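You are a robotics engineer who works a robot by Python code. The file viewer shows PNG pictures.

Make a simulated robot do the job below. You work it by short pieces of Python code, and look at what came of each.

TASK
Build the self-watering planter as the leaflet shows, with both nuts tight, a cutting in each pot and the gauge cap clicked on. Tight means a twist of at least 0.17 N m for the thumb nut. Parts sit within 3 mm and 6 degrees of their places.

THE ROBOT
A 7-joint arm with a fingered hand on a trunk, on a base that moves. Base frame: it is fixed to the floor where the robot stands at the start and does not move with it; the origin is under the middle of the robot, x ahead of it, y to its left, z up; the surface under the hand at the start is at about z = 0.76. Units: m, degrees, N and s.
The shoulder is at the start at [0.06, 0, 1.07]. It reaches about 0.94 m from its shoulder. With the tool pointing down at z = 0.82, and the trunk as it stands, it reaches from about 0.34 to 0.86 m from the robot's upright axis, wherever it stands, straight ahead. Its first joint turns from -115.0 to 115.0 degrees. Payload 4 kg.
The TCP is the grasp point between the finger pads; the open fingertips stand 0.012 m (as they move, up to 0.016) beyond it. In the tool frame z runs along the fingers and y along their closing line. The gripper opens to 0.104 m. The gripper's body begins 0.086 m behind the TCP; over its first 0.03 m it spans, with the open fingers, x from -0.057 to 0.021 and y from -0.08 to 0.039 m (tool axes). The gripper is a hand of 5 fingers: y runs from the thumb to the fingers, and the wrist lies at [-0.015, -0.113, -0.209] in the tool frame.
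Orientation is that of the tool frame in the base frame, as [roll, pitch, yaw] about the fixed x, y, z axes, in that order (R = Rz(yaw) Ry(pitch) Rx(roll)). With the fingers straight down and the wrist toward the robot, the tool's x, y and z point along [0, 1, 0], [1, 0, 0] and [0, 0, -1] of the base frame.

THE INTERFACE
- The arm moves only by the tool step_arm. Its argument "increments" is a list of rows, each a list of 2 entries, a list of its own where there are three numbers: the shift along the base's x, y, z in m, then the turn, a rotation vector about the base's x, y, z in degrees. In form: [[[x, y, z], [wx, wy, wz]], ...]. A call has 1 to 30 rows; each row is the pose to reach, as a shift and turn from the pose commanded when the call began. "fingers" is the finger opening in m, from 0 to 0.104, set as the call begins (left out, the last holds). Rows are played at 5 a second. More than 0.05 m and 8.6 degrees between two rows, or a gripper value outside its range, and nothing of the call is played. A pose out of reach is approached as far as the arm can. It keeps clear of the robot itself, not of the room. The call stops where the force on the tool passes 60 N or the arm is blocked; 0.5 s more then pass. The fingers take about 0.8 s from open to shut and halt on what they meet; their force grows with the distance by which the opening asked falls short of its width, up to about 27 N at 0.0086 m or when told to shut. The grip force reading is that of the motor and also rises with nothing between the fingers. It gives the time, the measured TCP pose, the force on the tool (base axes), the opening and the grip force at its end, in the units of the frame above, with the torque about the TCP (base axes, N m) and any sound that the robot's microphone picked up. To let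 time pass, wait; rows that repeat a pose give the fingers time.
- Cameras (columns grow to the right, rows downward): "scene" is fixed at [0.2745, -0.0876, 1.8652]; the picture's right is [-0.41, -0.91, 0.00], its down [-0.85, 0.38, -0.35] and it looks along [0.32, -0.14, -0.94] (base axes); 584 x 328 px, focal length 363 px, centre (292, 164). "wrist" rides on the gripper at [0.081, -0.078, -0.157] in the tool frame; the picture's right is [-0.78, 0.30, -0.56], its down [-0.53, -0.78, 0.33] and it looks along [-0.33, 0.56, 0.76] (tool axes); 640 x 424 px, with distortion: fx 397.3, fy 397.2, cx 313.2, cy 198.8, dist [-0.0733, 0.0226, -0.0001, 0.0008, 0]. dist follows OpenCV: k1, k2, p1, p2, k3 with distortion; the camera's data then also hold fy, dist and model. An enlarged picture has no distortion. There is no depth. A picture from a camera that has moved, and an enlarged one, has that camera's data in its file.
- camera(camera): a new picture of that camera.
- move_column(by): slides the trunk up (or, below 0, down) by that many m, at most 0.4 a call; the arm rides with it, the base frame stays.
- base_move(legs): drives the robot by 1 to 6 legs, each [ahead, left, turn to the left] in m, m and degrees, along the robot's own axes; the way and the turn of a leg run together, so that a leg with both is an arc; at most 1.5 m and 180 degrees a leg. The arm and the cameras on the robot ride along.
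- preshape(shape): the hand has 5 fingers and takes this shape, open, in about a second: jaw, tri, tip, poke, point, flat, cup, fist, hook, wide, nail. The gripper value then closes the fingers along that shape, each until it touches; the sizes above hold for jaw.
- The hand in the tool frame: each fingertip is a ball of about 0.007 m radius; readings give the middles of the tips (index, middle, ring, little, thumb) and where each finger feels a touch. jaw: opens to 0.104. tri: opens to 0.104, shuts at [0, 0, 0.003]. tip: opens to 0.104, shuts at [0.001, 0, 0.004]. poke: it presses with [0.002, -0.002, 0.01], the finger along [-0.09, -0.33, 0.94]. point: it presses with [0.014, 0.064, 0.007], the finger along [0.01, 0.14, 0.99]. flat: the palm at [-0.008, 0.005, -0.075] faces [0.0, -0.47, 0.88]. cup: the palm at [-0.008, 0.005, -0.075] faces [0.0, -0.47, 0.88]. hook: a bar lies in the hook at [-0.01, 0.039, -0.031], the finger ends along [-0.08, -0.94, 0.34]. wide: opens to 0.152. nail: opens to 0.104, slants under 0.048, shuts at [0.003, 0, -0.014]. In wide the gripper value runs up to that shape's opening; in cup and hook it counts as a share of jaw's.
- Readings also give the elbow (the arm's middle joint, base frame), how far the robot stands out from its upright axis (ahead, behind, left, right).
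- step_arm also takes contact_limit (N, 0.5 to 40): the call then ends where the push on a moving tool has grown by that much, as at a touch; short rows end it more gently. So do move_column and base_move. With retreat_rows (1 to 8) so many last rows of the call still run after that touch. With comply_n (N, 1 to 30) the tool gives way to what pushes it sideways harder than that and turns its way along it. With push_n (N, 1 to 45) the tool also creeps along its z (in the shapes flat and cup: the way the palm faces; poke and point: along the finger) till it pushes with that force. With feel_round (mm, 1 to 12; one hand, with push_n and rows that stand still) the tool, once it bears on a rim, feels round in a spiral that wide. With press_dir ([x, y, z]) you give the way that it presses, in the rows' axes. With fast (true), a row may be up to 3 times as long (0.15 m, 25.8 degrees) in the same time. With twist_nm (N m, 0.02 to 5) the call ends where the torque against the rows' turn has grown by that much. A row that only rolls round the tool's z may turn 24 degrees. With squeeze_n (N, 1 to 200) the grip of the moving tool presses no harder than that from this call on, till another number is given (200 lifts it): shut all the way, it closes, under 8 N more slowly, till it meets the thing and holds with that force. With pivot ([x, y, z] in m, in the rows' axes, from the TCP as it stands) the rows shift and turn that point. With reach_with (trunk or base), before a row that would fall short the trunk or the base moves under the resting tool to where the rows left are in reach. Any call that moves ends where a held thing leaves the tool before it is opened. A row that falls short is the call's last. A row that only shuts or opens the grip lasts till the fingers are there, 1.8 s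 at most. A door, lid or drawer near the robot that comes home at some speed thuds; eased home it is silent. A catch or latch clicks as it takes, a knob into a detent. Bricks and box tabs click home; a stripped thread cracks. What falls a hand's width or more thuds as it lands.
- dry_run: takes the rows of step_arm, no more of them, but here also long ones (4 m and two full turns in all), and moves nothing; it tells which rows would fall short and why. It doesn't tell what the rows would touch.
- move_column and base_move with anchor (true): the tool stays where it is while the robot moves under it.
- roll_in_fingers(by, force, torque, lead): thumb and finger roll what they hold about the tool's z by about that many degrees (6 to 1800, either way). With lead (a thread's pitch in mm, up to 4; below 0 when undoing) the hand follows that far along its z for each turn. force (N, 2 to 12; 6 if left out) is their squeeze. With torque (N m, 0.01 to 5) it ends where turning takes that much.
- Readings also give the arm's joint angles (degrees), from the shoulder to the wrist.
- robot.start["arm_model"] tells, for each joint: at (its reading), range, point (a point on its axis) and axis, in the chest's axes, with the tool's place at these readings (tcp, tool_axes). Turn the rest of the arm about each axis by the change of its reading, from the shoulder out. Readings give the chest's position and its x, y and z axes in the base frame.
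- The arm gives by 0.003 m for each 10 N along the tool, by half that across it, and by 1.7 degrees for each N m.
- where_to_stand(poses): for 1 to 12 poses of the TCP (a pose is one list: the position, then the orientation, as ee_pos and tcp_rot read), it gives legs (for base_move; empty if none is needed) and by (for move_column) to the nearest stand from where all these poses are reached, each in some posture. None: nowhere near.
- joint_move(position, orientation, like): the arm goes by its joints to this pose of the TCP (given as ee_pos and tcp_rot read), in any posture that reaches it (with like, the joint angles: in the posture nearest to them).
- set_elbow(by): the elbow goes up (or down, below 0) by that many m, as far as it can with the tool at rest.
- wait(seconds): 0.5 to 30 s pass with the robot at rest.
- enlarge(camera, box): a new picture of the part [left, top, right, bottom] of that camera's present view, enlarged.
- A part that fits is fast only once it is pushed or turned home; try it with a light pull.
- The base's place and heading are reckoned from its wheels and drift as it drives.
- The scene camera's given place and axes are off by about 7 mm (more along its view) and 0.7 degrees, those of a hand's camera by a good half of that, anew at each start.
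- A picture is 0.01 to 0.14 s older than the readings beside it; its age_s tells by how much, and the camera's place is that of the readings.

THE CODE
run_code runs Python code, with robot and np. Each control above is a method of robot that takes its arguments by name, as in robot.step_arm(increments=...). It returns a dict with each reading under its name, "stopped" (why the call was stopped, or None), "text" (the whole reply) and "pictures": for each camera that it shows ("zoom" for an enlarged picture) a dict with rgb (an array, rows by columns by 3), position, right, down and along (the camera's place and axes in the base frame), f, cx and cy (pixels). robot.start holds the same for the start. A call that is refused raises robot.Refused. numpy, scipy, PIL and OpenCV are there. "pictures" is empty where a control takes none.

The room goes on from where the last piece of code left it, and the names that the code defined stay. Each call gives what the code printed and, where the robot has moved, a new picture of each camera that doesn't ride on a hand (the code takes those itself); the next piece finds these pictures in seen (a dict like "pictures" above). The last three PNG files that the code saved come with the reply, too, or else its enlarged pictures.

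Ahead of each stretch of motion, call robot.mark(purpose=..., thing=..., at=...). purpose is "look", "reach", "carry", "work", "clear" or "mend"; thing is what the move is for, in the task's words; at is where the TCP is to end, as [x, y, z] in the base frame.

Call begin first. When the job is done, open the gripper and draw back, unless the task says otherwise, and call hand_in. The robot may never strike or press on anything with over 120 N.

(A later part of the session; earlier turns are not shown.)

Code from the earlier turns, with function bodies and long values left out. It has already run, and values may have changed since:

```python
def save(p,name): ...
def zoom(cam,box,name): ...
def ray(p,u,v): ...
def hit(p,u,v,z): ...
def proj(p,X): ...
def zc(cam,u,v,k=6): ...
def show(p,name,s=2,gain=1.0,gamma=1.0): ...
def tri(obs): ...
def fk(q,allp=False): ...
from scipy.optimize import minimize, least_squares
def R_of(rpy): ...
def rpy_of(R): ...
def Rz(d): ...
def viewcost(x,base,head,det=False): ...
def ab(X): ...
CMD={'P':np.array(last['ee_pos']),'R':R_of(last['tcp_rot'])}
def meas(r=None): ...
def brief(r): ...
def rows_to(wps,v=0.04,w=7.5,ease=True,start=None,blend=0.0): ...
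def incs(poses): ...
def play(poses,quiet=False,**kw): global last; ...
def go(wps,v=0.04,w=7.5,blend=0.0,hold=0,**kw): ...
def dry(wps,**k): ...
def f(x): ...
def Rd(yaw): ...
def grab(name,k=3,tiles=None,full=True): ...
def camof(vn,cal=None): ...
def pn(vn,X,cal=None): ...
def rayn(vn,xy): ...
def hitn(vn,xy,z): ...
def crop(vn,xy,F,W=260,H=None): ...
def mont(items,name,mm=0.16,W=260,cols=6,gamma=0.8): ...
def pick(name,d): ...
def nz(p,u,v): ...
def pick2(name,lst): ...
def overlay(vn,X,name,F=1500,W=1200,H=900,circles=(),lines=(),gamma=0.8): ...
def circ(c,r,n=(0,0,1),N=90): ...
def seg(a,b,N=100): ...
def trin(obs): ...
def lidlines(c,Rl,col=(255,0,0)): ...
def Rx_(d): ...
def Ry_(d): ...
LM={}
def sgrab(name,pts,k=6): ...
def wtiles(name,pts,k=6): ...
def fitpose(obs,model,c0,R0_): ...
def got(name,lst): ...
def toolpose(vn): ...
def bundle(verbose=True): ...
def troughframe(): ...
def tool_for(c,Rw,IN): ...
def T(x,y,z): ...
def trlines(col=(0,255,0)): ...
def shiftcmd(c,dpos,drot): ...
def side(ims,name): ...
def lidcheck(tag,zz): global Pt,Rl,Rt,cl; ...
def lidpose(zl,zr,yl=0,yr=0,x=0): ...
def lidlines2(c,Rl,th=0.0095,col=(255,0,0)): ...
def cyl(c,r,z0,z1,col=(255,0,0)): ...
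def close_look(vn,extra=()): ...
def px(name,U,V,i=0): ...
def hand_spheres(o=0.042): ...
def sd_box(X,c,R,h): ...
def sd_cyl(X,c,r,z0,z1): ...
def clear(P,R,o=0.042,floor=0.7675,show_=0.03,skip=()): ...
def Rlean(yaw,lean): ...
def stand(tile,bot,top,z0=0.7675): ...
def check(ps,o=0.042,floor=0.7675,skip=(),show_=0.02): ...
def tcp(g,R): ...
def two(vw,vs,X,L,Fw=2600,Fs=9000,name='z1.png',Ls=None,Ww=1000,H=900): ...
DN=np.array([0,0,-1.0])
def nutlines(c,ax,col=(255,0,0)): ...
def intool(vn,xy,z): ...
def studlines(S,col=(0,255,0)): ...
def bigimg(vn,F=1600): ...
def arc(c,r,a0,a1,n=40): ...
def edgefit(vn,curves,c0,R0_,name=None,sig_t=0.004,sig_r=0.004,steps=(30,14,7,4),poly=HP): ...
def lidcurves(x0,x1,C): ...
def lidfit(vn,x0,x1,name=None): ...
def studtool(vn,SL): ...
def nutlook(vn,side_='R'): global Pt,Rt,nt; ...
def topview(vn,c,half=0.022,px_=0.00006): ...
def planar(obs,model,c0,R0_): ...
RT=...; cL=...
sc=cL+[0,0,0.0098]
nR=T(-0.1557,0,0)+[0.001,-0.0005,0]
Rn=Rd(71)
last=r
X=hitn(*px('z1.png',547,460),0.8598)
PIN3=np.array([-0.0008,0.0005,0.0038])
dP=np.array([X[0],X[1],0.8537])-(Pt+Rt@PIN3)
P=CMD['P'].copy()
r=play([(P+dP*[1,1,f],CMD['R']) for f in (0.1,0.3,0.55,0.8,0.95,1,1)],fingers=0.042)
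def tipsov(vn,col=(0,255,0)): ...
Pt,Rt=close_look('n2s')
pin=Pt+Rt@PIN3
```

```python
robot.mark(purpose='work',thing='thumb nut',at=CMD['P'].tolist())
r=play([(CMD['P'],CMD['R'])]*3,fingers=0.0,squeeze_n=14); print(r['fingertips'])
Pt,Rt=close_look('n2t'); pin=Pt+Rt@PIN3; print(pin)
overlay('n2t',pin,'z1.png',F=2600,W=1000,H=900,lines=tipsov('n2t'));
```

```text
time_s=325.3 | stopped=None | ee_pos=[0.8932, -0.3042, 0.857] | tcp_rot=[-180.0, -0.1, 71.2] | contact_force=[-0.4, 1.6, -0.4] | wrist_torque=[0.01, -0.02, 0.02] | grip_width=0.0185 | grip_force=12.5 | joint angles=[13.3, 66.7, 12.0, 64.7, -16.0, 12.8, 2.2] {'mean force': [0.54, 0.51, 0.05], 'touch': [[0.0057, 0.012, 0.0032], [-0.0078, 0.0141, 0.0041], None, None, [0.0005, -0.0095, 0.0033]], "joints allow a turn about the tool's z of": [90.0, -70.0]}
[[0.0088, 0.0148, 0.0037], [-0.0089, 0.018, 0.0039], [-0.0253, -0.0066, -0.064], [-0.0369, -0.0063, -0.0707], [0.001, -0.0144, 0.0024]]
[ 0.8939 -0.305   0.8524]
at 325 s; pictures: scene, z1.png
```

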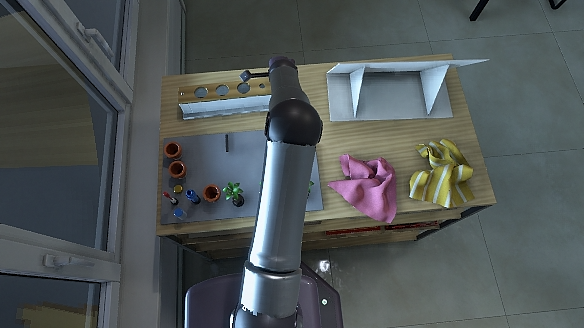

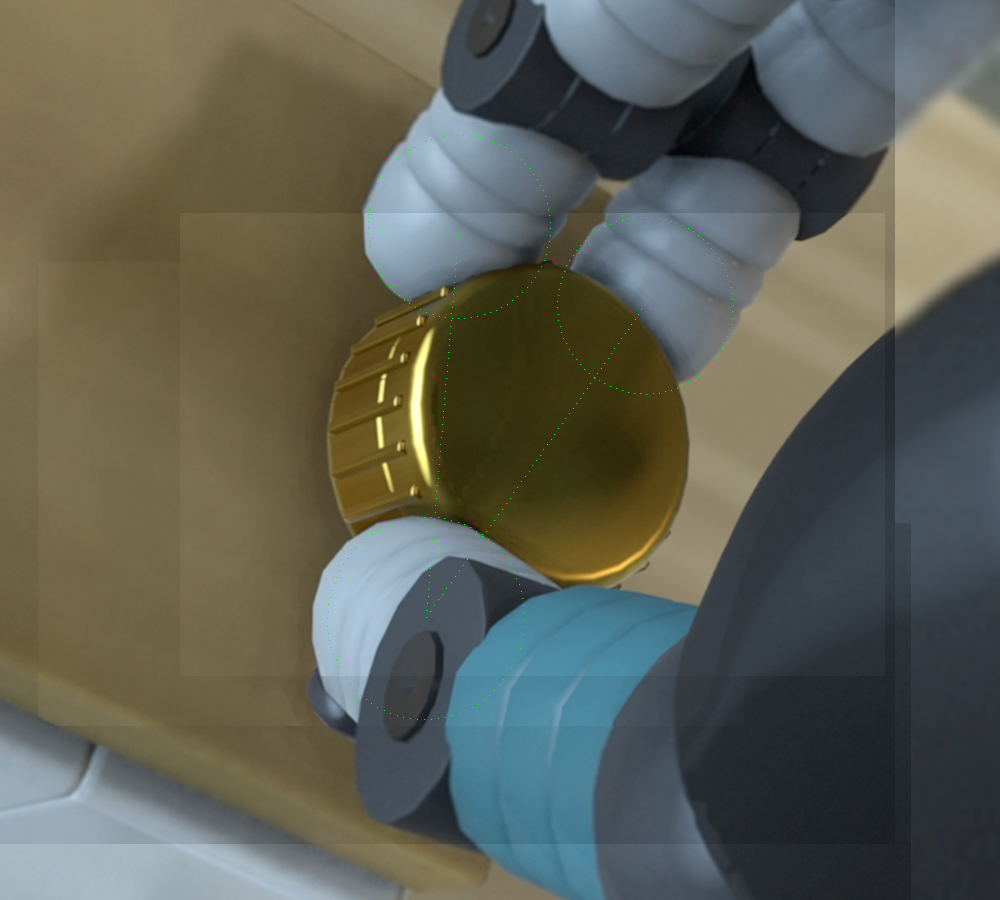

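```python
def twist(piv,step,n,nm,hold=0):
    P,R=CMD['P'].copy(),CMD['R'].copy(); c=P+R@piv
    ps=[(c+Rz(-step*k)@(P-c),Rz(-step*k)@R) for k in range(1,n+1)]
    return play(ps+[ps[-1]]*hold,twist_nm=nm)
r=twist(np.array([-0.0025,0.002,0]),1.25,26,0.21); print(r['fingertips'])
Pt,Rt=close_look('n2u')
side([topview(v,[pin[0],pin[1],0.8585],0.024,0.000066) for v in ('n2t','n2u')],'z1.png')
```

```text
time_s=332.5 | stopped=None | ee_pos=[0.8966, -0.3024, 0.857] | tcp_rot=[179.7, -0.1, 38.7] | contact_force=[3.0, 5.4, 0.2] | wrist_torque=[0.01, -0.04, 0.11] | grip_width=0.0169 | grip_force=13.6 | joint angles=[-12.1, 69.5, -24.2, 62.7, -2.7, 19.9, 43.9] {'touch': [[0.0038, 0.0103, 0.0047], [-0.0075, 0.0148, 0.0036], None, None, [-0.0019, -0.0091, 0.0032]], "joints allow a turn about the tool's z of": [60.0, -100.0]}
[[0.0079, 0.0123, 0.0036], [-0.0087, 0.0195, 0.0045], [-0.0247, -0.0043, -0.0659], [-0.0369, -0.0063, -0.0707], [-0.0006, -0.014, 0.0016]]
at 333 s; pictures: scene, z1.png
```

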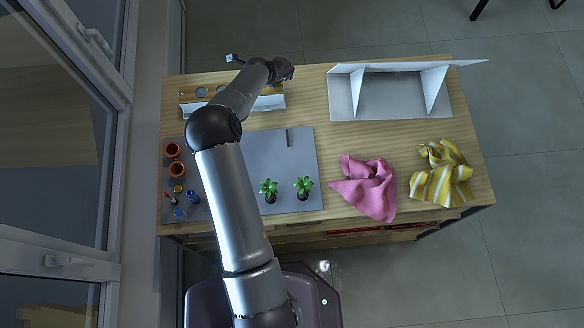

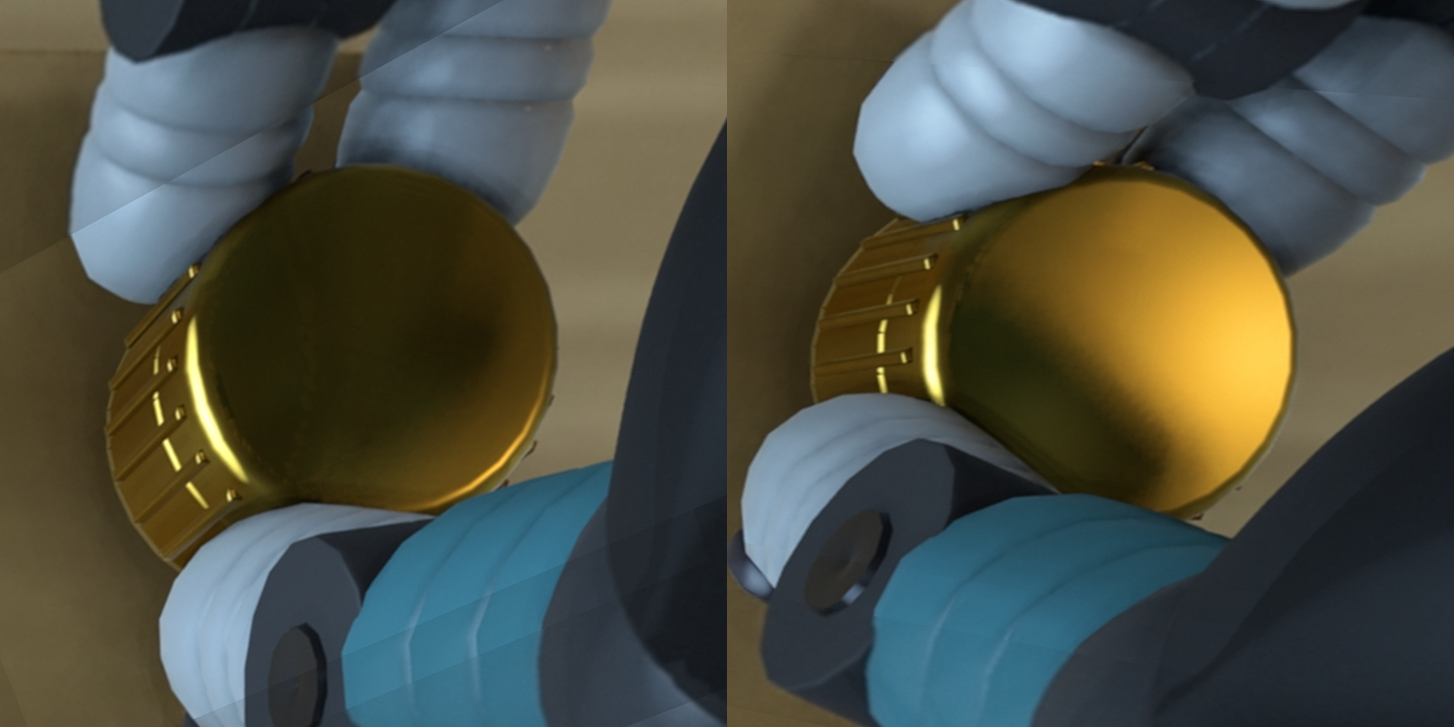

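```python
def torq(n=3):
    global last
    T_=[];F_=[]
    for i in range(n):
        r=robot.wait(seconds=0.5); last=r; T_.append(r['wrist_torque']); F_.append(r.get('mean force',r['contact_force']))
    print('torque',np.mean(T_,0).round(3),[t[2] for t in T_],'force',np.mean(F_,0).round(2)); return np.mean(T_,0),np.mean(F_,0)
tq,fo=torq(2); print(last['text'])
ims=[]
for v in ('n2t','n2u'):
    Pq,Rq=toolpose(v); ims.append(overlay(v,Pq,None,F=3400,W=780,H=800,gamma=0.7))
side(ims,'z1.png')
```

```text
torque [ 0.055 -0.025  0.055] [0.07, 0.04] force [2.26 4.7  0.09]
time_s: 333.5
ee_pos: [0.8966, -0.3027, 0.857]
tcp_rot: [179.7, 0.0, 38.7]
contact_force: [2.0, 4.3, 0.1]
mean force: [2.49, 4.51, 0.36]
wrist_torque: [0.06, -0.03, 0.04]
grip_width: 0.0166
grip_force: 13.6
shape: tri
fingertips: [[0.0079, 0.0123, 0.0036], [-0.0078, 0.0197, 0.0047], [-0.0247, -0.0043, -0.0659], [-0.0369, -0.0063, -0.0707], [-0.0006, -0.014, 0.0016]]
touch: [[0.0037, 0.0099, 0.0045], [-0.0067, 0.0144, 0.0043], -, -, [-0.002, -0.0089, 0.0036]]
joint angles: [-12.2, 69.6, -24.3, 62.6, -2.7, 20.0, 44.0]
elbow: [0.577, -0.0673, 1.2761]
trunk travel left (down, up): [-0.735, 0.255]
robot x, y, heading: [0.1945, -0.0074, -19.3]
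stands out: [0.808, 0.276, 0.276, 0.276]
chest position: [0.1984, -0.0077, 1.1552]
chest axes: [[0.9457, -0.3251, -0.0025], [0.3251, 0.9457, -0.0013], [0.0028, 0.0004, 1.0]]
at 334 s; pictures: scene, z1.png
```

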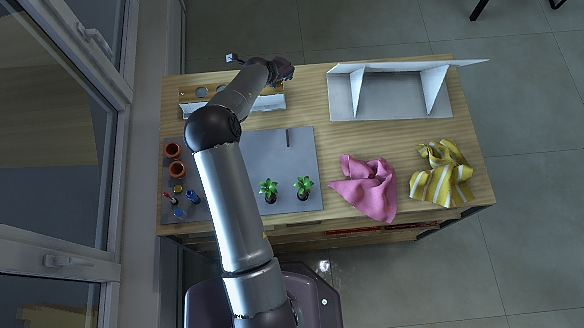

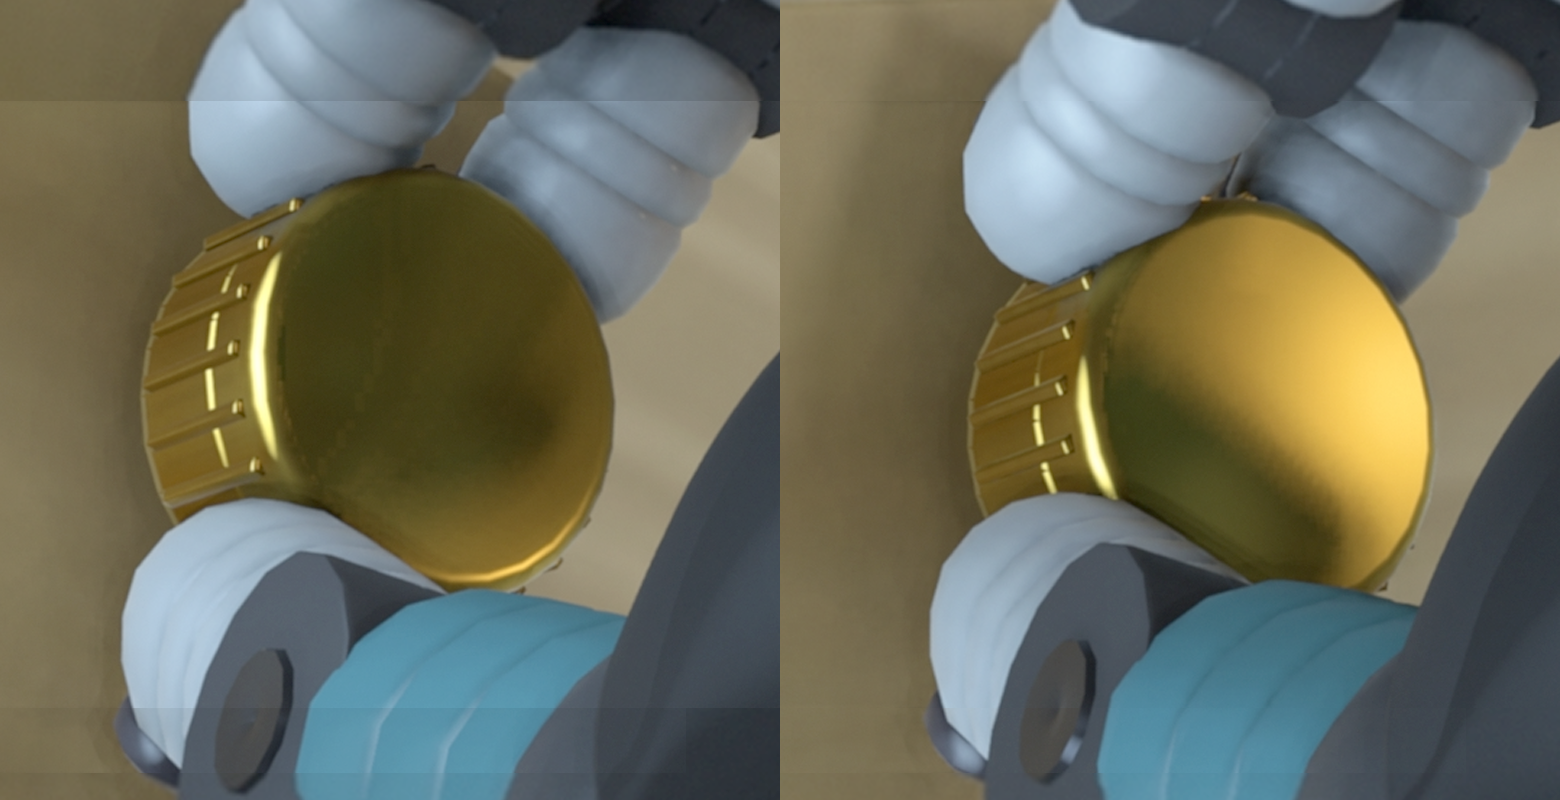

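```python
def tipcentre(r=None):
    r=r or last; t=np.array([r['fingertips'][i] for i in (0,1,4)])[:,:2]; rr=np.array([0,0,0.0005])
    s=least_squares(lambda x:np.linalg.norm(t-x[:2],axis=1)-x[2]-rr,[0,0,0.017]); return s.x
for v,(U,V) in (('n2t',(425,380)),('n2u',(468,410))):
    Pq,Rq=toolpose(v); xy=pn(v,Pq)+np.array([U-390,V-400])/3400
    print(v,Pq,[(intool(v,xy,z)*1000).round(1).tolist() for z in (-0.003,-0.001,0.001)])
print(tipcentre())
```

```text
n2t [ 0.8937 -0.3041  0.8562] [[-0.1, 0.7, -3.0], [-1.2, 1.7, -1.0], [-2.2, 2.7, 1.0]]
n2u [ 0.8972 -0.3017  0.8573] [[-3.3, 0.5, -3.0], [-4.4, 1.5, -1.0], [-5.5, 2.5, 1.0]]
[-0.0062  0.0027  0.0171]
at 334 s; pictures: none, as the robot has not moved
```

```python
Pq,Rq=toolpose('n2u'); nW=Pq+Rq@np.array([-0.0052,0.0022,0.0003]); print(nW)
NT3=np.array([-0.0003,0.001,-0.0022])
r=play([(CMD['P'],CMD['R'])],fingers=0.038,quiet=True)
Rn=Rd(60); Pn=CMD['P']+(nW-Rn@NT3-Pq)
r=go([(Pn,Rn)],w=7,hold=1)
Pt,Rt=close_look('n2v'); print(Pt,last['fingertips'])
def nutlines(c,ax,col=(255,0,0)):
    c=np.array(c);ax=np.array(ax,float)
    return [(circ(c+0.0005*ax,0.0124,ax),col),(circ(c+0.012*ax,0.0124,ax),col)]
overlay('n2v',Pt,'z1.png',F=2600,W=1000,H=900,lines=nutlines(Pt+Rt@NT3,DN)+tipsov('n2v'));
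```

```text
[ 0.8945 -0.3067  0.857 ]
time_s=337.4 | stopped=None | ee_pos=[0.8935, -0.3089, 0.8552] | tcp_rot=[-180.0, 0.5, 60.0] | contact_force=[0.5, -0.4, 0.9] | wrist_torque=[-0.02, -0.02, -0.04] | grip_width=0.0396 | grip_force=0.1 | joint angles=[3.3, 66.1, -2.8, 65.2, -10.4, 12.2, 16.8] {"joints allow a turn about the tool's z of": [80.0, -80.0]}
[ 0.8932 -0.3083  0.8546] [[0.0081, 0.0263, 0.0045], [-0.0084, 0.0258, 0.0046], [-0.025, -0.0069, -0.0558], [-0.0365, -0.0081, -0.0618], [-0.0001, -0.0268, 0.0028]]
at 337 s; pictures: scene, z1.png
```

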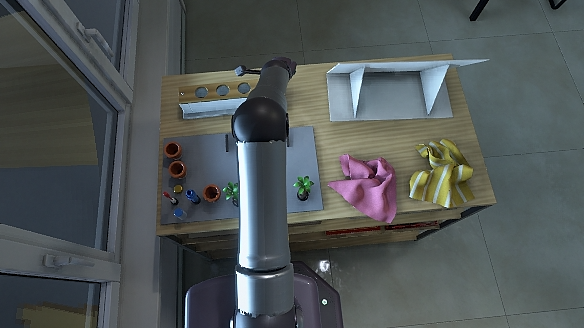

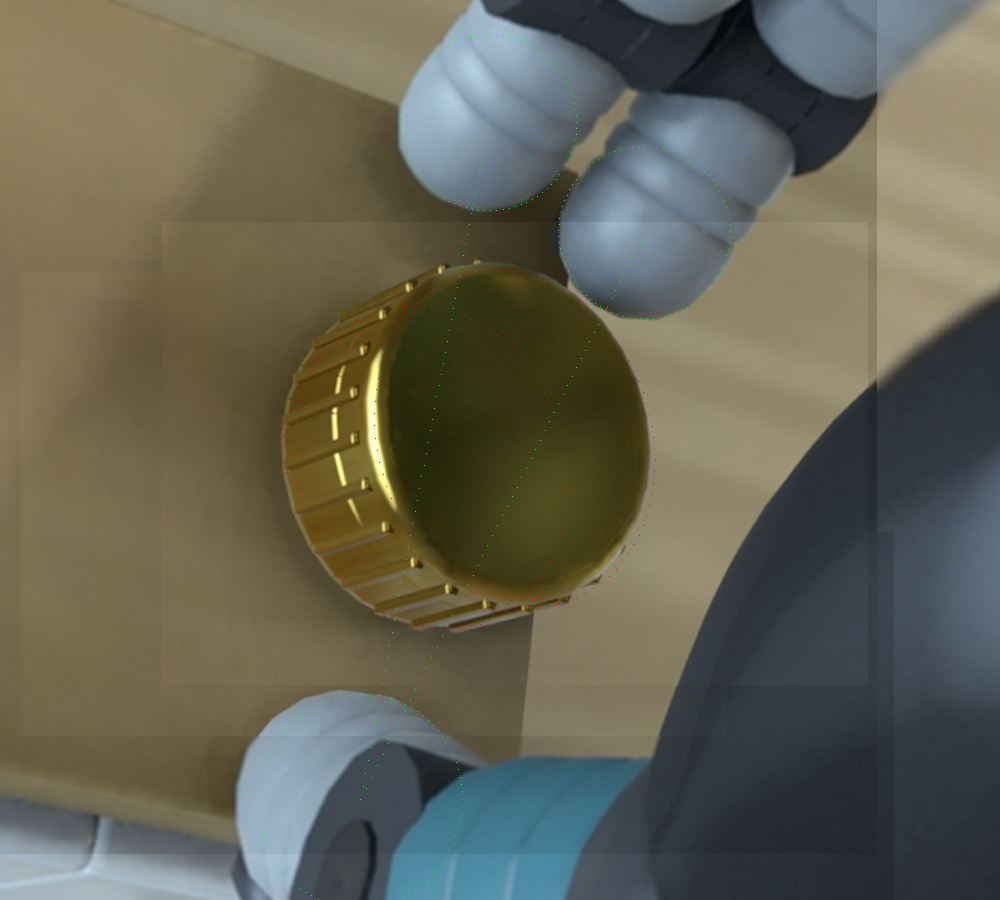

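```python
r=play([(CMD['P'],CMD['R'])]*3,fingers=0.0,squeeze_n=20); print(r['fingertips'],tipcentre())
Pt,Rt=close_look('n2w'); c=tipcentre()
if abs(c[0])<0.0025 and r['grip_width']>0.015 and np.linalg.norm(r['contact_force'])<5:
    r=twist(np.array([c[0],c[1],0]),1.0,8,0.21,hold=2); print(r['fingertips'],tipcentre())
    Pt,Rt=close_look('n2x')
    ims=[]
    for v in ('n2w','n2x'):
        Pq,Rq=toolpose(v); ims.append(overlay(v,Pq,None,F=3400,W=780,H=800,gamma=0.7))
    side(ims,'z1.png')
```

```text
time_s=339.7 | stopped=None | ee_pos=[0.8923, -0.3084, 0.8538] | tcp_rot=[-179.9, 0.3, 59.8] | contact_force=[1.9, -1.7, 0.2] | wrist_torque=[-0.04, -0.05, 0.02] | grip_width=0.0179 | grip_force=19.9 | joint angles=[3.4, 66.1, -2.8, 65.3, -10.4, 11.9, 16.8] {'mean force': [1.31, -1.08, -0.07], 'touch': [[0.0063, 0.0118, 0.0034], [-0.0057, 0.0113, 0.0038], None, None, [-0.0004, -0.0112, 0.0012]], "joints allow a turn about the tool's z of": [80.0, -80.0]}
[[0.0099, 0.0162, 0.0026], [-0.0084, 0.0136, 0.004], [-0.0249, -0.0057, -0.0637], [-0.0354, -0.0071, -0.0686], [0.0002, -0.0158, 0.0017]] [0.0027 0.0012 0.0167]
at 340 s; pictures: scene, 844_zoom.png, 845_zoom.png, 846_zoom.png
```

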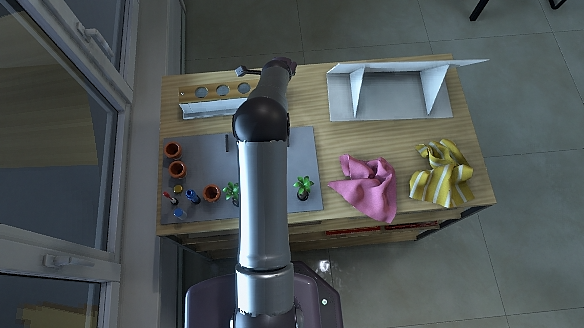

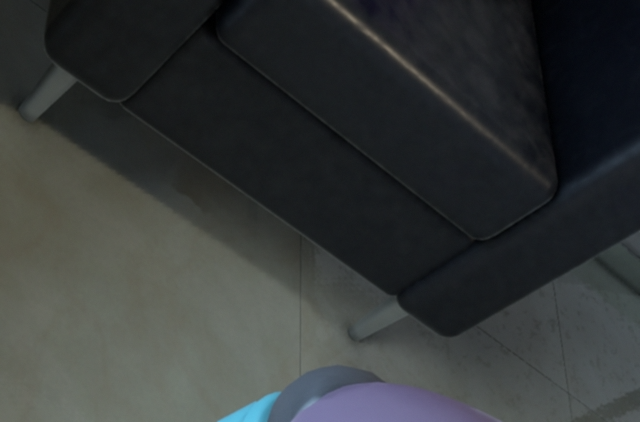

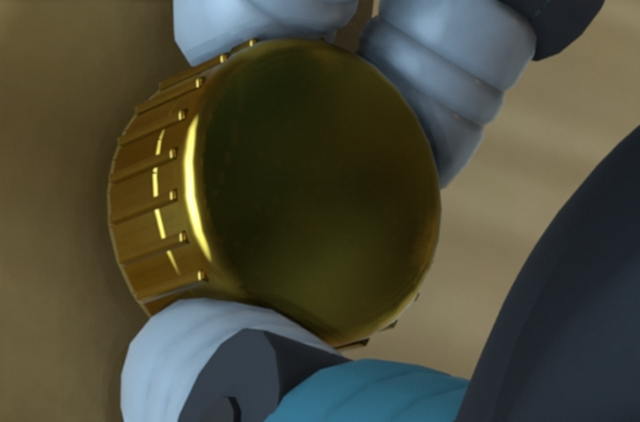

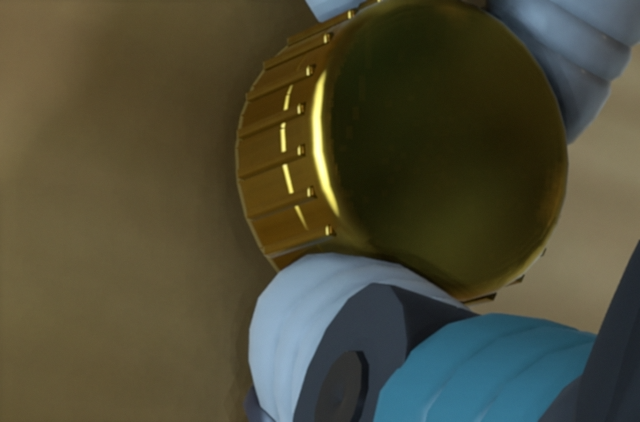

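```python
r=twist(np.array([0.001,0.001,0]),1.0,8,0.21,hold=2); print(r['fingertips'],tipcentre())
Pt,Rt=close_look('n2x')
def cmpv(a,b):
    ims=[]
    for v in (a,b):
        Pq,Rq=toolpose(v); ims.append(overlay(v,Pq,None,F=3400,W=780,H=800,gamma=0.7))
    side(ims,'z1.png')
cmpv('n2w','n2x')
```

```text
time_s=342.2 | stopped=None | ee_pos=[0.8915, -0.3083, 0.8535] | tcp_rot=[179.7, 0.1, 52.2] | contact_force=[2.3, 0.3, -0.3] | wrist_torque=[-0.05, -0.05, 0.11] | grip_width=0.0178 | grip_force=19.8 | joint angles=[-2.9, 66.7, -11.7, 65.5, -6.9, 12.8, 26.8] {'mean force': [1.5, -0.1, -0.3], 'touch': [[0.0072, 0.013, 0.004], [-0.0066, 0.0102, 0.0024], None, None, [-0.0005, -0.0111, 0.0006]], "joints allow a turn about the tool's z of": [70.0, -90.0]}
[[0.0087, 0.0166, 0.0042], [-0.0099, 0.0133, 0.0025], [-0.0242, -0.005, -0.0646], [-0.0367, -0.0063, -0.07], [-0.0007, -0.0147, 0.0021]] [0.0017 0.0019 0.0163]
at 342 s; pictures: scene, z1.png
```

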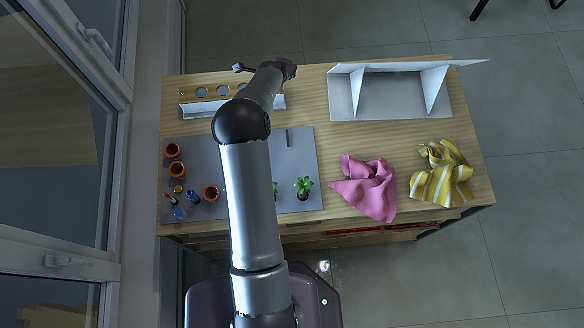

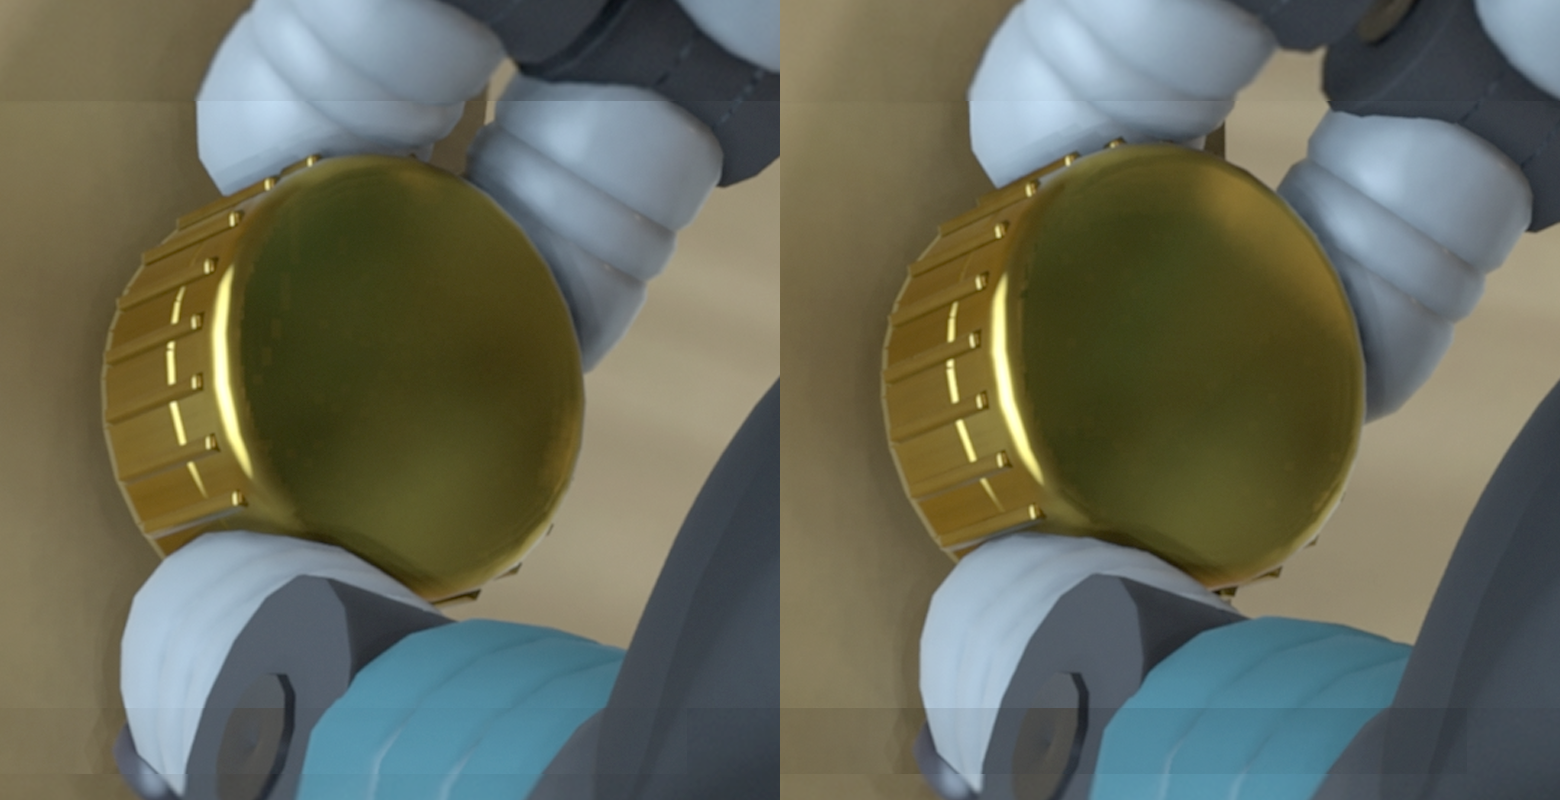

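```python
P,R=CMD['P'].copy(),CMD['R'].copy(); c=P+R@np.array([0.001,0.001,0])
ps=[(c+Rz(-a)@(P-c),Rz(-a)@R) for a in (2,5,8,11,14)]
r=play(ps,twist_nm=0.16,squeeze_n=26); print(r['fingertips'],tipcentre())
Pt,Rt=close_look('n2y'); cmpv('n2x','n2y')
```

```text
time_s=343.7 | stopped=None | ee_pos=[0.8904, -0.3105, 0.8538] | tcp_rot=[179.7, 0.2, 38.1] | contact_force=[-1.1, -1.6, 0.2] | wrist_torque=[-0.04, -0.07, 0.08] | grip_width=0.0156 | grip_force=25.7 | joint angles=[-12.1, 69.8, -25.2, 63.4, -1.7, 19.3, 43.6] {'touch': [[0.0081, 0.0121, 0.0037], [-0.0047, 0.0091, 0.0034], None, None, [0.0003, -0.0104, 0.0011]], "joints allow a turn about the tool's z of": [60.0, -100.0]}
[[0.0091, 0.0164, 0.0036], [-0.0071, 0.0138, 0.0034], [-0.0242, -0.005, -0.0646], [-0.0367, -0.0063, -0.07], [-0.0021, -0.0155, 0.0019]] [0.0033 0.0008 0.0167]
at 344 s; pictures: scene, z1.png
```

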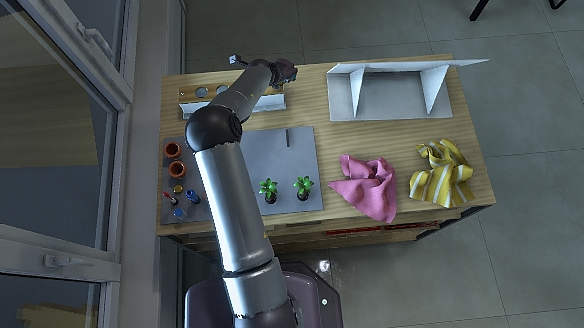

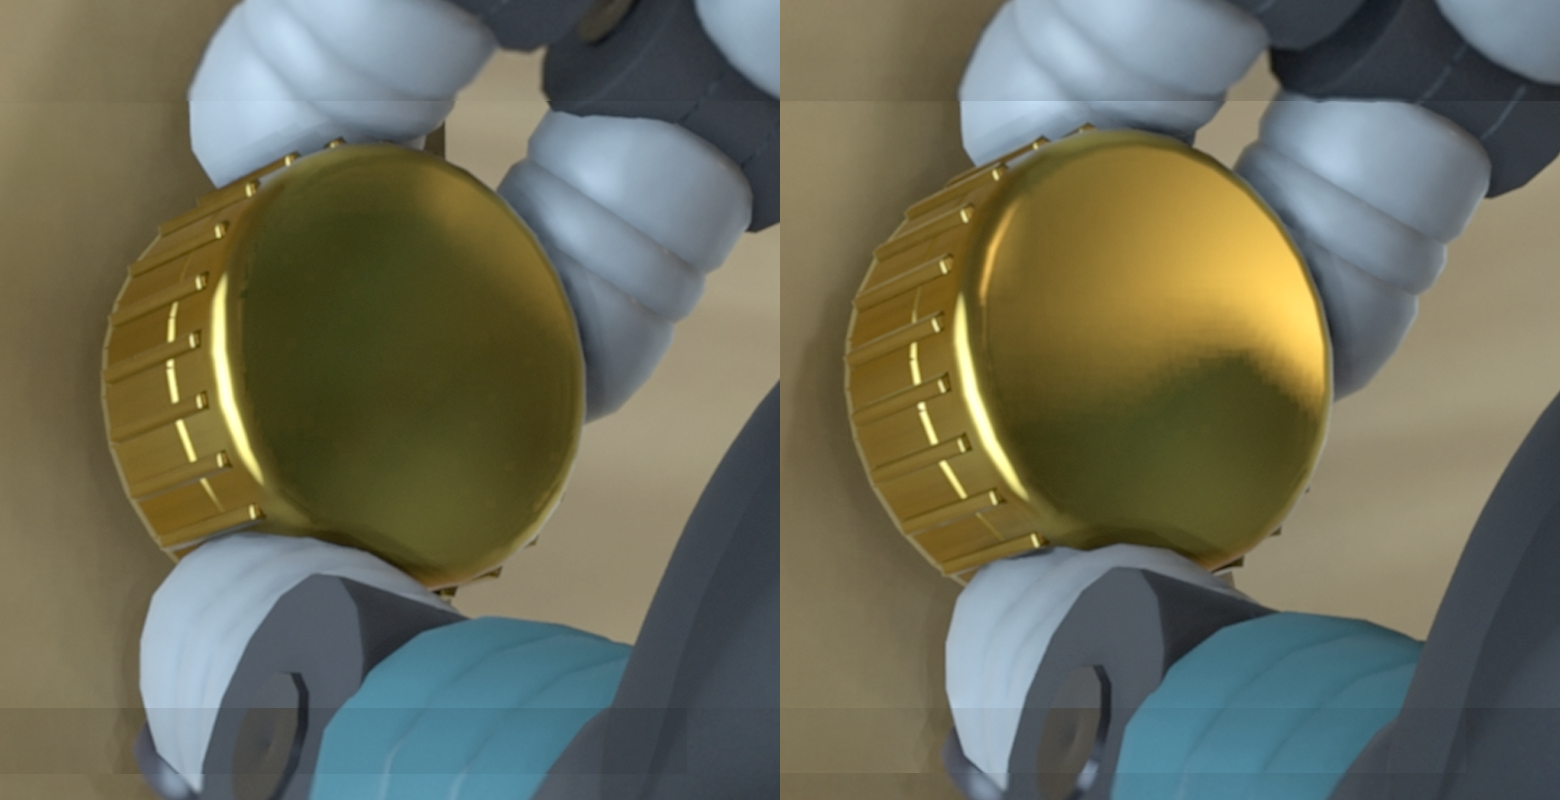

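```python
Pq,Rq=toolpose('n2y'); xy=pn('n2y',Pq)+np.array([1140-1170,352-400])/3400; nI=intool('n2y',xy,-0.003); print(nI)
nW=Pq+Rq@nI
r=play([(CMD['P'],CMD['R'])],fingers=0.036,quiet=True)
NT3=np.array([-0.0008,0.0012,-0.003])
Rn=Rd(62); Pn=CMD['P']+(nW-Rn@NT3-Pq)*[1,1,0]
r=go([(Pn,Rn)],w=7,hold=1)
Pt,Rt=close_look('n2z'); print(Pt,last['fingertips'])
overlay('n2z',Pt,'z1.png',F=2600,W=1000,H=900,lines=nutlines(Pt+Rt@NT3,DN)+tipsov('n2z'));
```

```text
[ 0.0043  0.     -0.003 ]
time_s=346.9 | stopped=None | ee_pos=[0.8959, -0.3031, 0.8554] | tcp_rot=[-179.9, -0.1, 62.2] | contact_force=[-0.2, -0.3, 1.2] | wrist_torque=[0.0, -0.02, 0.0] | grip_width=0.0381 | grip_force=0.0 | joint angles=[4.8, 66.0, -0.3, 65.2, -10.4, 12.0, 13.6] {"joints allow a turn about the tool's z of": [80.0, -80.0]}
[ 0.8942 -0.3043  0.8561] [[0.0079, 0.0244, 0.0042], [-0.0088, 0.0255, 0.0038], [-0.025, -0.0068, -0.0554], [-0.0369, -0.0082, -0.0618], [0.0007, -0.0259, 0.0021]]
at 347 s; pictures: scene, z1.png
```

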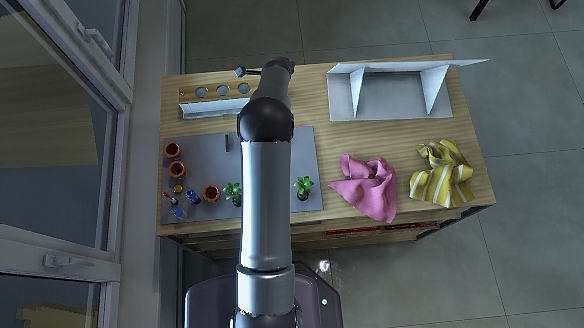

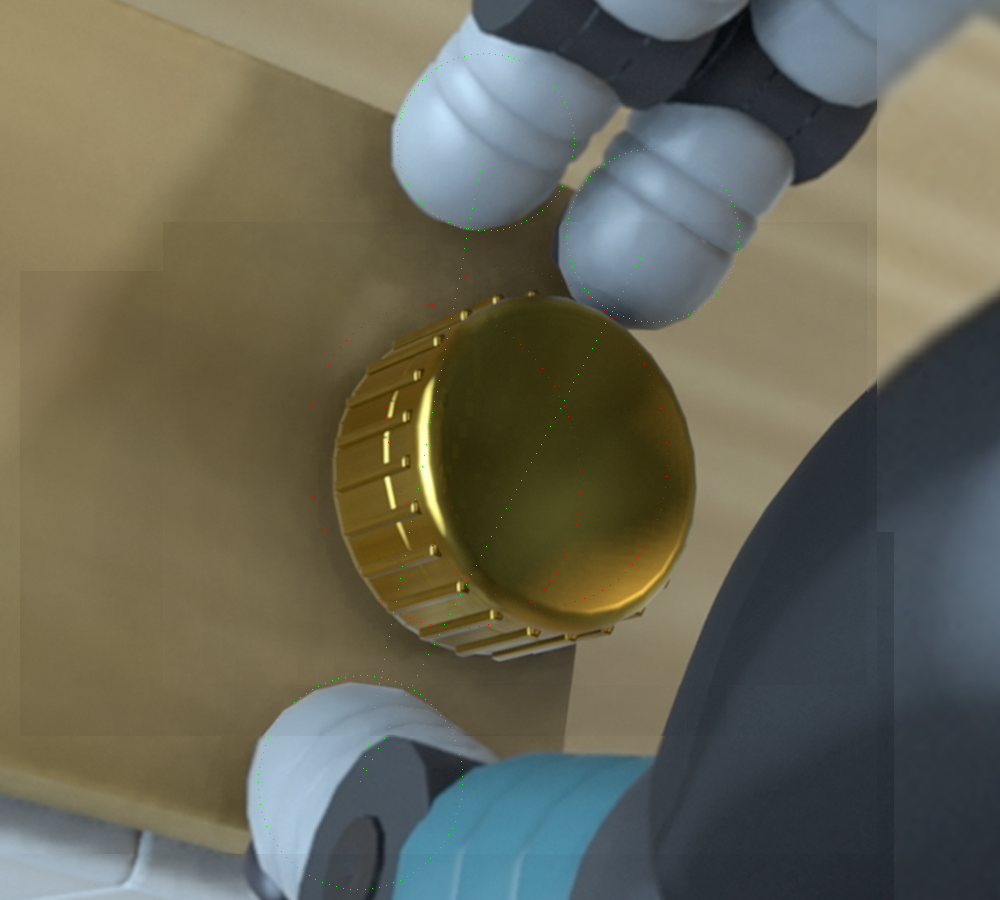

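```python
Pn=CMD['P']+Rt@[-0.0034,-0.0005,0.0012]
r=play([(Pn,CMD['R'])]*3)
Pt,Rt=close_look('n2A'); print(Pt)
overlay('n2A',Pt,'z1.png',F=2600,W=1000,H=900,lines=nutlines(Pt+Rt@NT3,DN)+tipsov('n2A'));
```

```text
time_s=347.9 | stopped=None | ee_pos=[0.8917, -0.3069, 0.8533] | tcp_rot=[-179.9, -0.1, 62.1] | contact_force=[0.4, -0.1, 2.6] | wrist_torque=[0.03, -0.05, 0.01] | grip_width=0.038 | grip_force=0.0 | joint angles=[5.3, 66.1, 0.0, 65.5, -10.4, 11.6, 13.3] {'mean force': [0.44, -0.23, 1.28], 'touch': [[0.0106, 0.0261, 0.0118], [-0.011, 0.0229, 0.0125], None, None, None], "joints allow a turn about the tool's z of": [80.0, -80.0]}
[ 0.8924 -0.307   0.8527]
at 348 s; pictures: scene, z1.png
```

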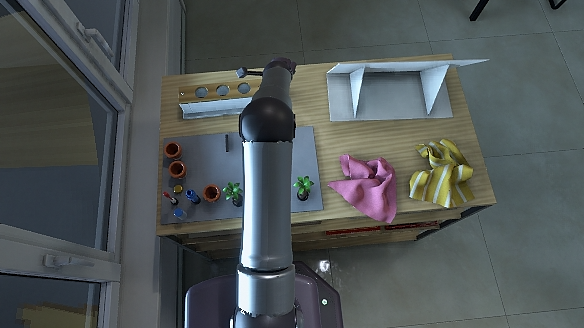

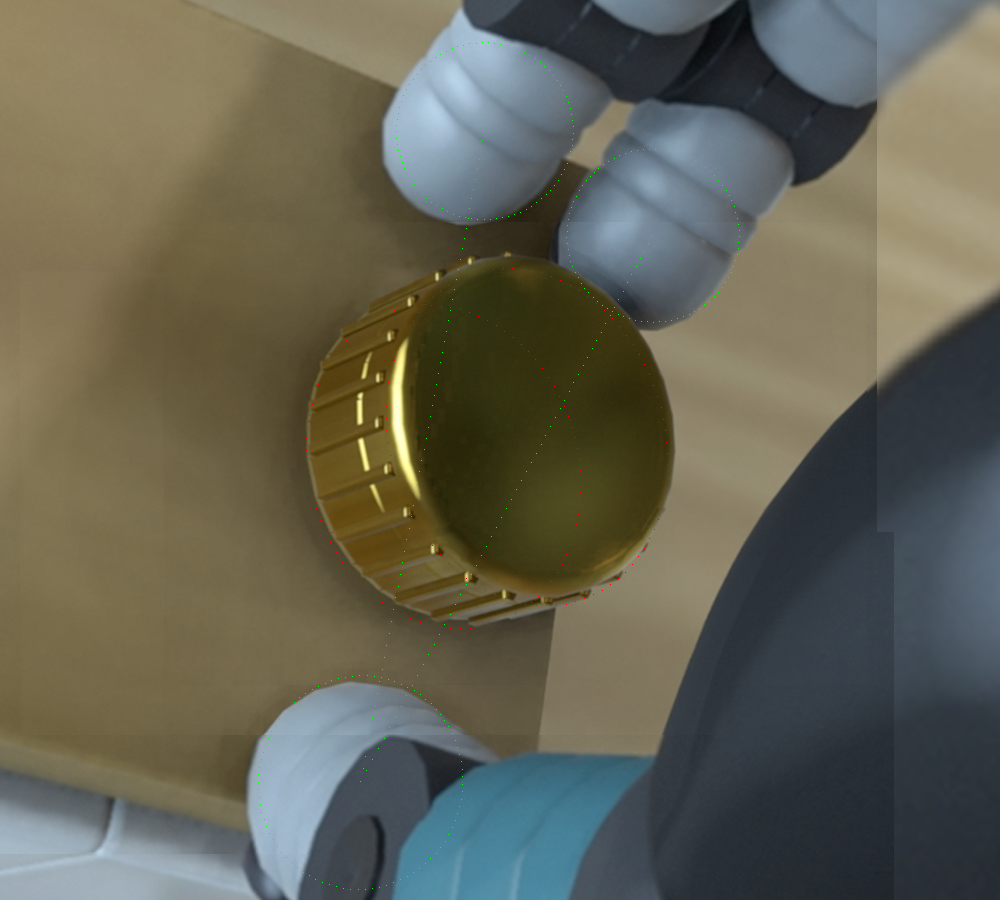

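```python
Pn=CMD['P']+[0,0,0.0015]
r=play([(Pn,CMD['R'])]*2,quiet=True)
r=play([(Pn,CMD['R'])]*3,fingers=0.0,squeeze_n=26); print(r['fingertips'],tipcentre())
Pt,Rt=close_look('n2B')
tc=[t for t in r.get('touch',[]) if t]
if r['grip_width']>0.014 and np.linalg.norm(r['mean force'])<4 and len(tc)==3:
    P,R=CMD['P'].copy(),CMD['R'].copy(); c=P+R@np.array([0.0,0.001,0])
    ps=[(c+Rz(-a)@(P-c),Rz(-a)@R) for a in (3,7,12,17,22)]
    r=play(ps,twist_nm=0.19); print(r['fingertips'],tipcentre())
    Pt,Rt=close_look('n2C'); cmpv('n2B','n2C')
```

```text
time_s=351.1 | stopped=None | ee_pos=[0.8912, -0.3057, 0.8538] | tcp_rot=[-179.8, -0.1, 62.1] | contact_force=[-1.2, 0.9, -0.1] | wrist_torque=[0.02, -0.05, -0.02] | grip_width=0.0167 | grip_force=26.2 | joint angles=[5.2, 65.9, -0.1, 65.7, -10.4, 11.6, 13.3] {'mean force': [-0.09, 0.23, 0.16], 'touch': [[0.0074, 0.0124, 0.0034], [-0.0072, 0.0141, 0.002], None, None, [0.0, -0.0093, 0.002]], "joints allow a turn about the tool's z of": [80.0, -80.0]}
[[0.0089, 0.0161, 0.0034], [-0.0083, 0.0174, 0.0034], [-0.0256, -0.007, -0.0642], [-0.0362, -0.0068, -0.0681], [0.0002, -0.0138, 0.0012]] [-0.0007  0.003   0.0163]
time_s=352.6 | stopped=None | ee_pos=[0.8951, -0.3038, 0.8544] | tcp_rot=[179.6, -0.3, 40.4] | contact_force=[-0.4, 2.8, 0.3] | wrist_torque=[-0.05, -0.04, 0.18] | grip_width=0.0155 | grip_force=26.0 | joint angles=[-11.4, 69.3, -23.6, 63.8, -1.5, 17.9, 40.9] {'touch': [[0.0078, 0.0106, 0.0033], [-0.0073, 0.0139, 0.0025], None, None, [-0.0039, -0.0097, 0.0009]], "joints allow a turn about the tool's z of": [60.0, -100.0]}
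[[0.0095, 0.0134, 0.0027], [-0.0094, 0.0177, 0.0035], [-0.0258, -0.0047, -0.0657], [-0.0371, -0.0067, -0.071], [-0.0052, -0.0151, 0.0024]] [-0.003   0.0021  0.0168]
at 353 s; pictures: scene, z1.png
```

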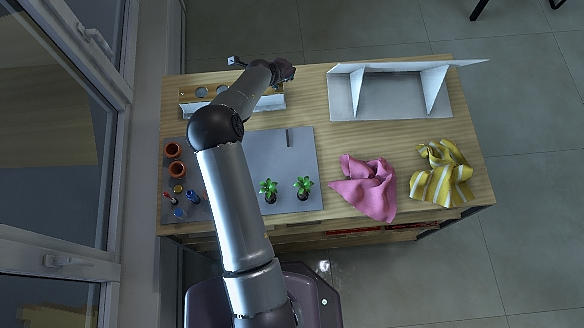

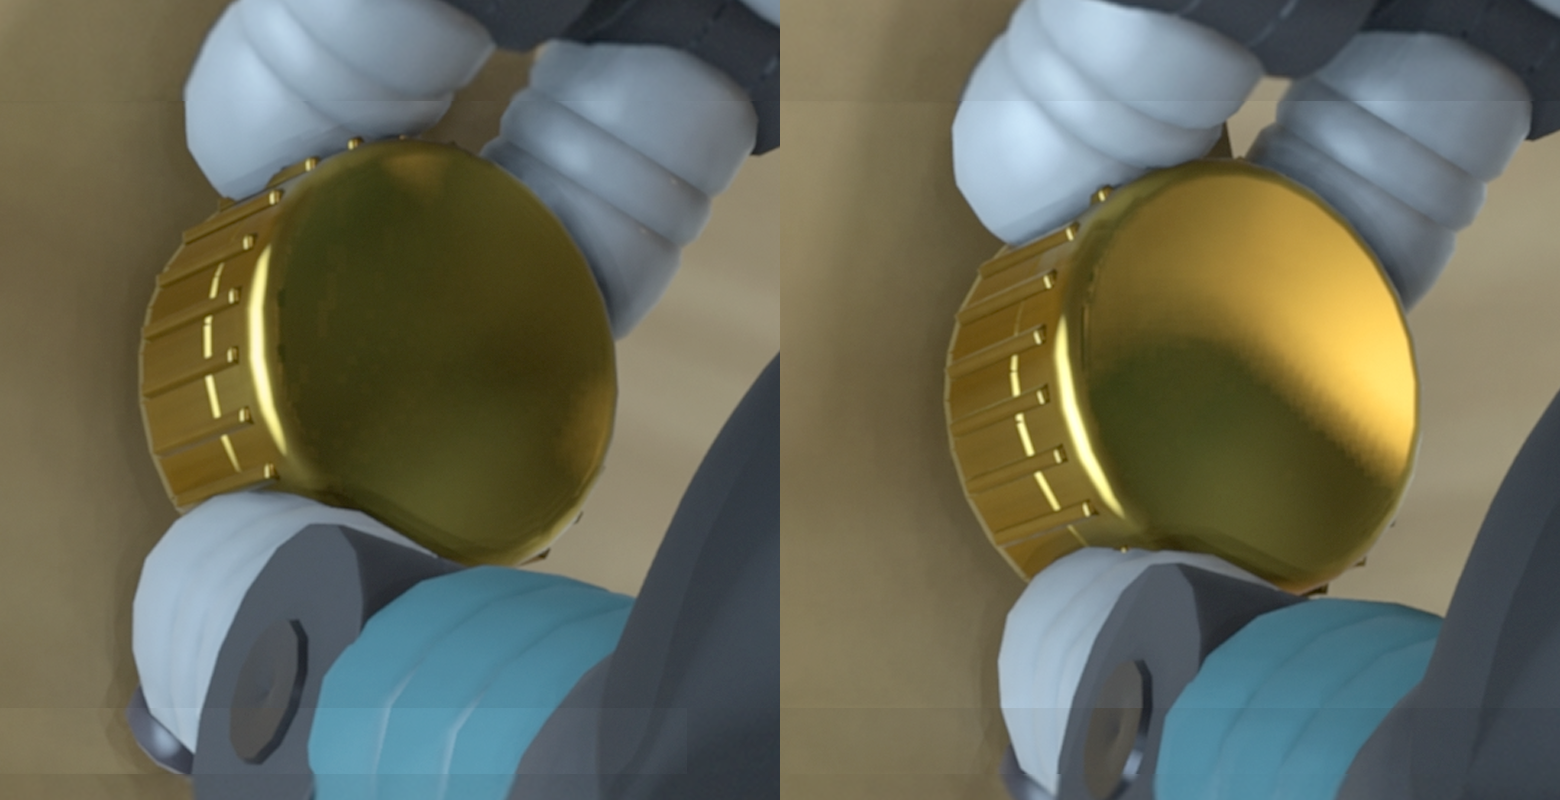

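```python
P,R=CMD['P'].copy(),CMD['R'].copy(); c=P+R@np.array([-0.002,0.002,0])
ps=[(c+Rz(-a)@(P-c)+R@[-0.0005,0,0],Rz(-a)@R) for a in (4,8,11)]
r=play(ps,twist_nm=0.12); print(r['fingertips'],tipcentre())
tq,fo=torq(2)
Pt,Rt=close_look('n2D'); cmpv('n2C','n2D')
```

```text
time_s=353.8 | stopped=None | ee_pos=[0.8936, -0.3105, 0.8555] | tcp_rot=[179.8, 0.1, 29.0] | contact_force=[2.3, -4.6, -0.7] | wrist_torque=[0.04, -0.01, 0.05] | grip_width=0.0129 | grip_force=26.3 | joint angles=[-16.1, 72.5, -31.6, 60.0, 1.3, 26.1, 53.2] {'touch': [None, [-0.0084, 0.0048, 0.0002], None, None, None], "joints allow a turn about the tool's z of": [50.0, -110.0]}
[[0.0076, 0.0092, 0.0025], [-0.0097, 0.009, -0.0001], [-0.0258, -0.0047, -0.0657], [-0.0371, -0.0067, -0.071], [0.009, 0.0036, -0.0044]] [-0.001   0.005   0.0096]
torque [0.    0.02  0.035] [0.06, 0.01] force [ 1.63 -5.72 -0.72]
at 355 s; pictures: scene, z1.png
```

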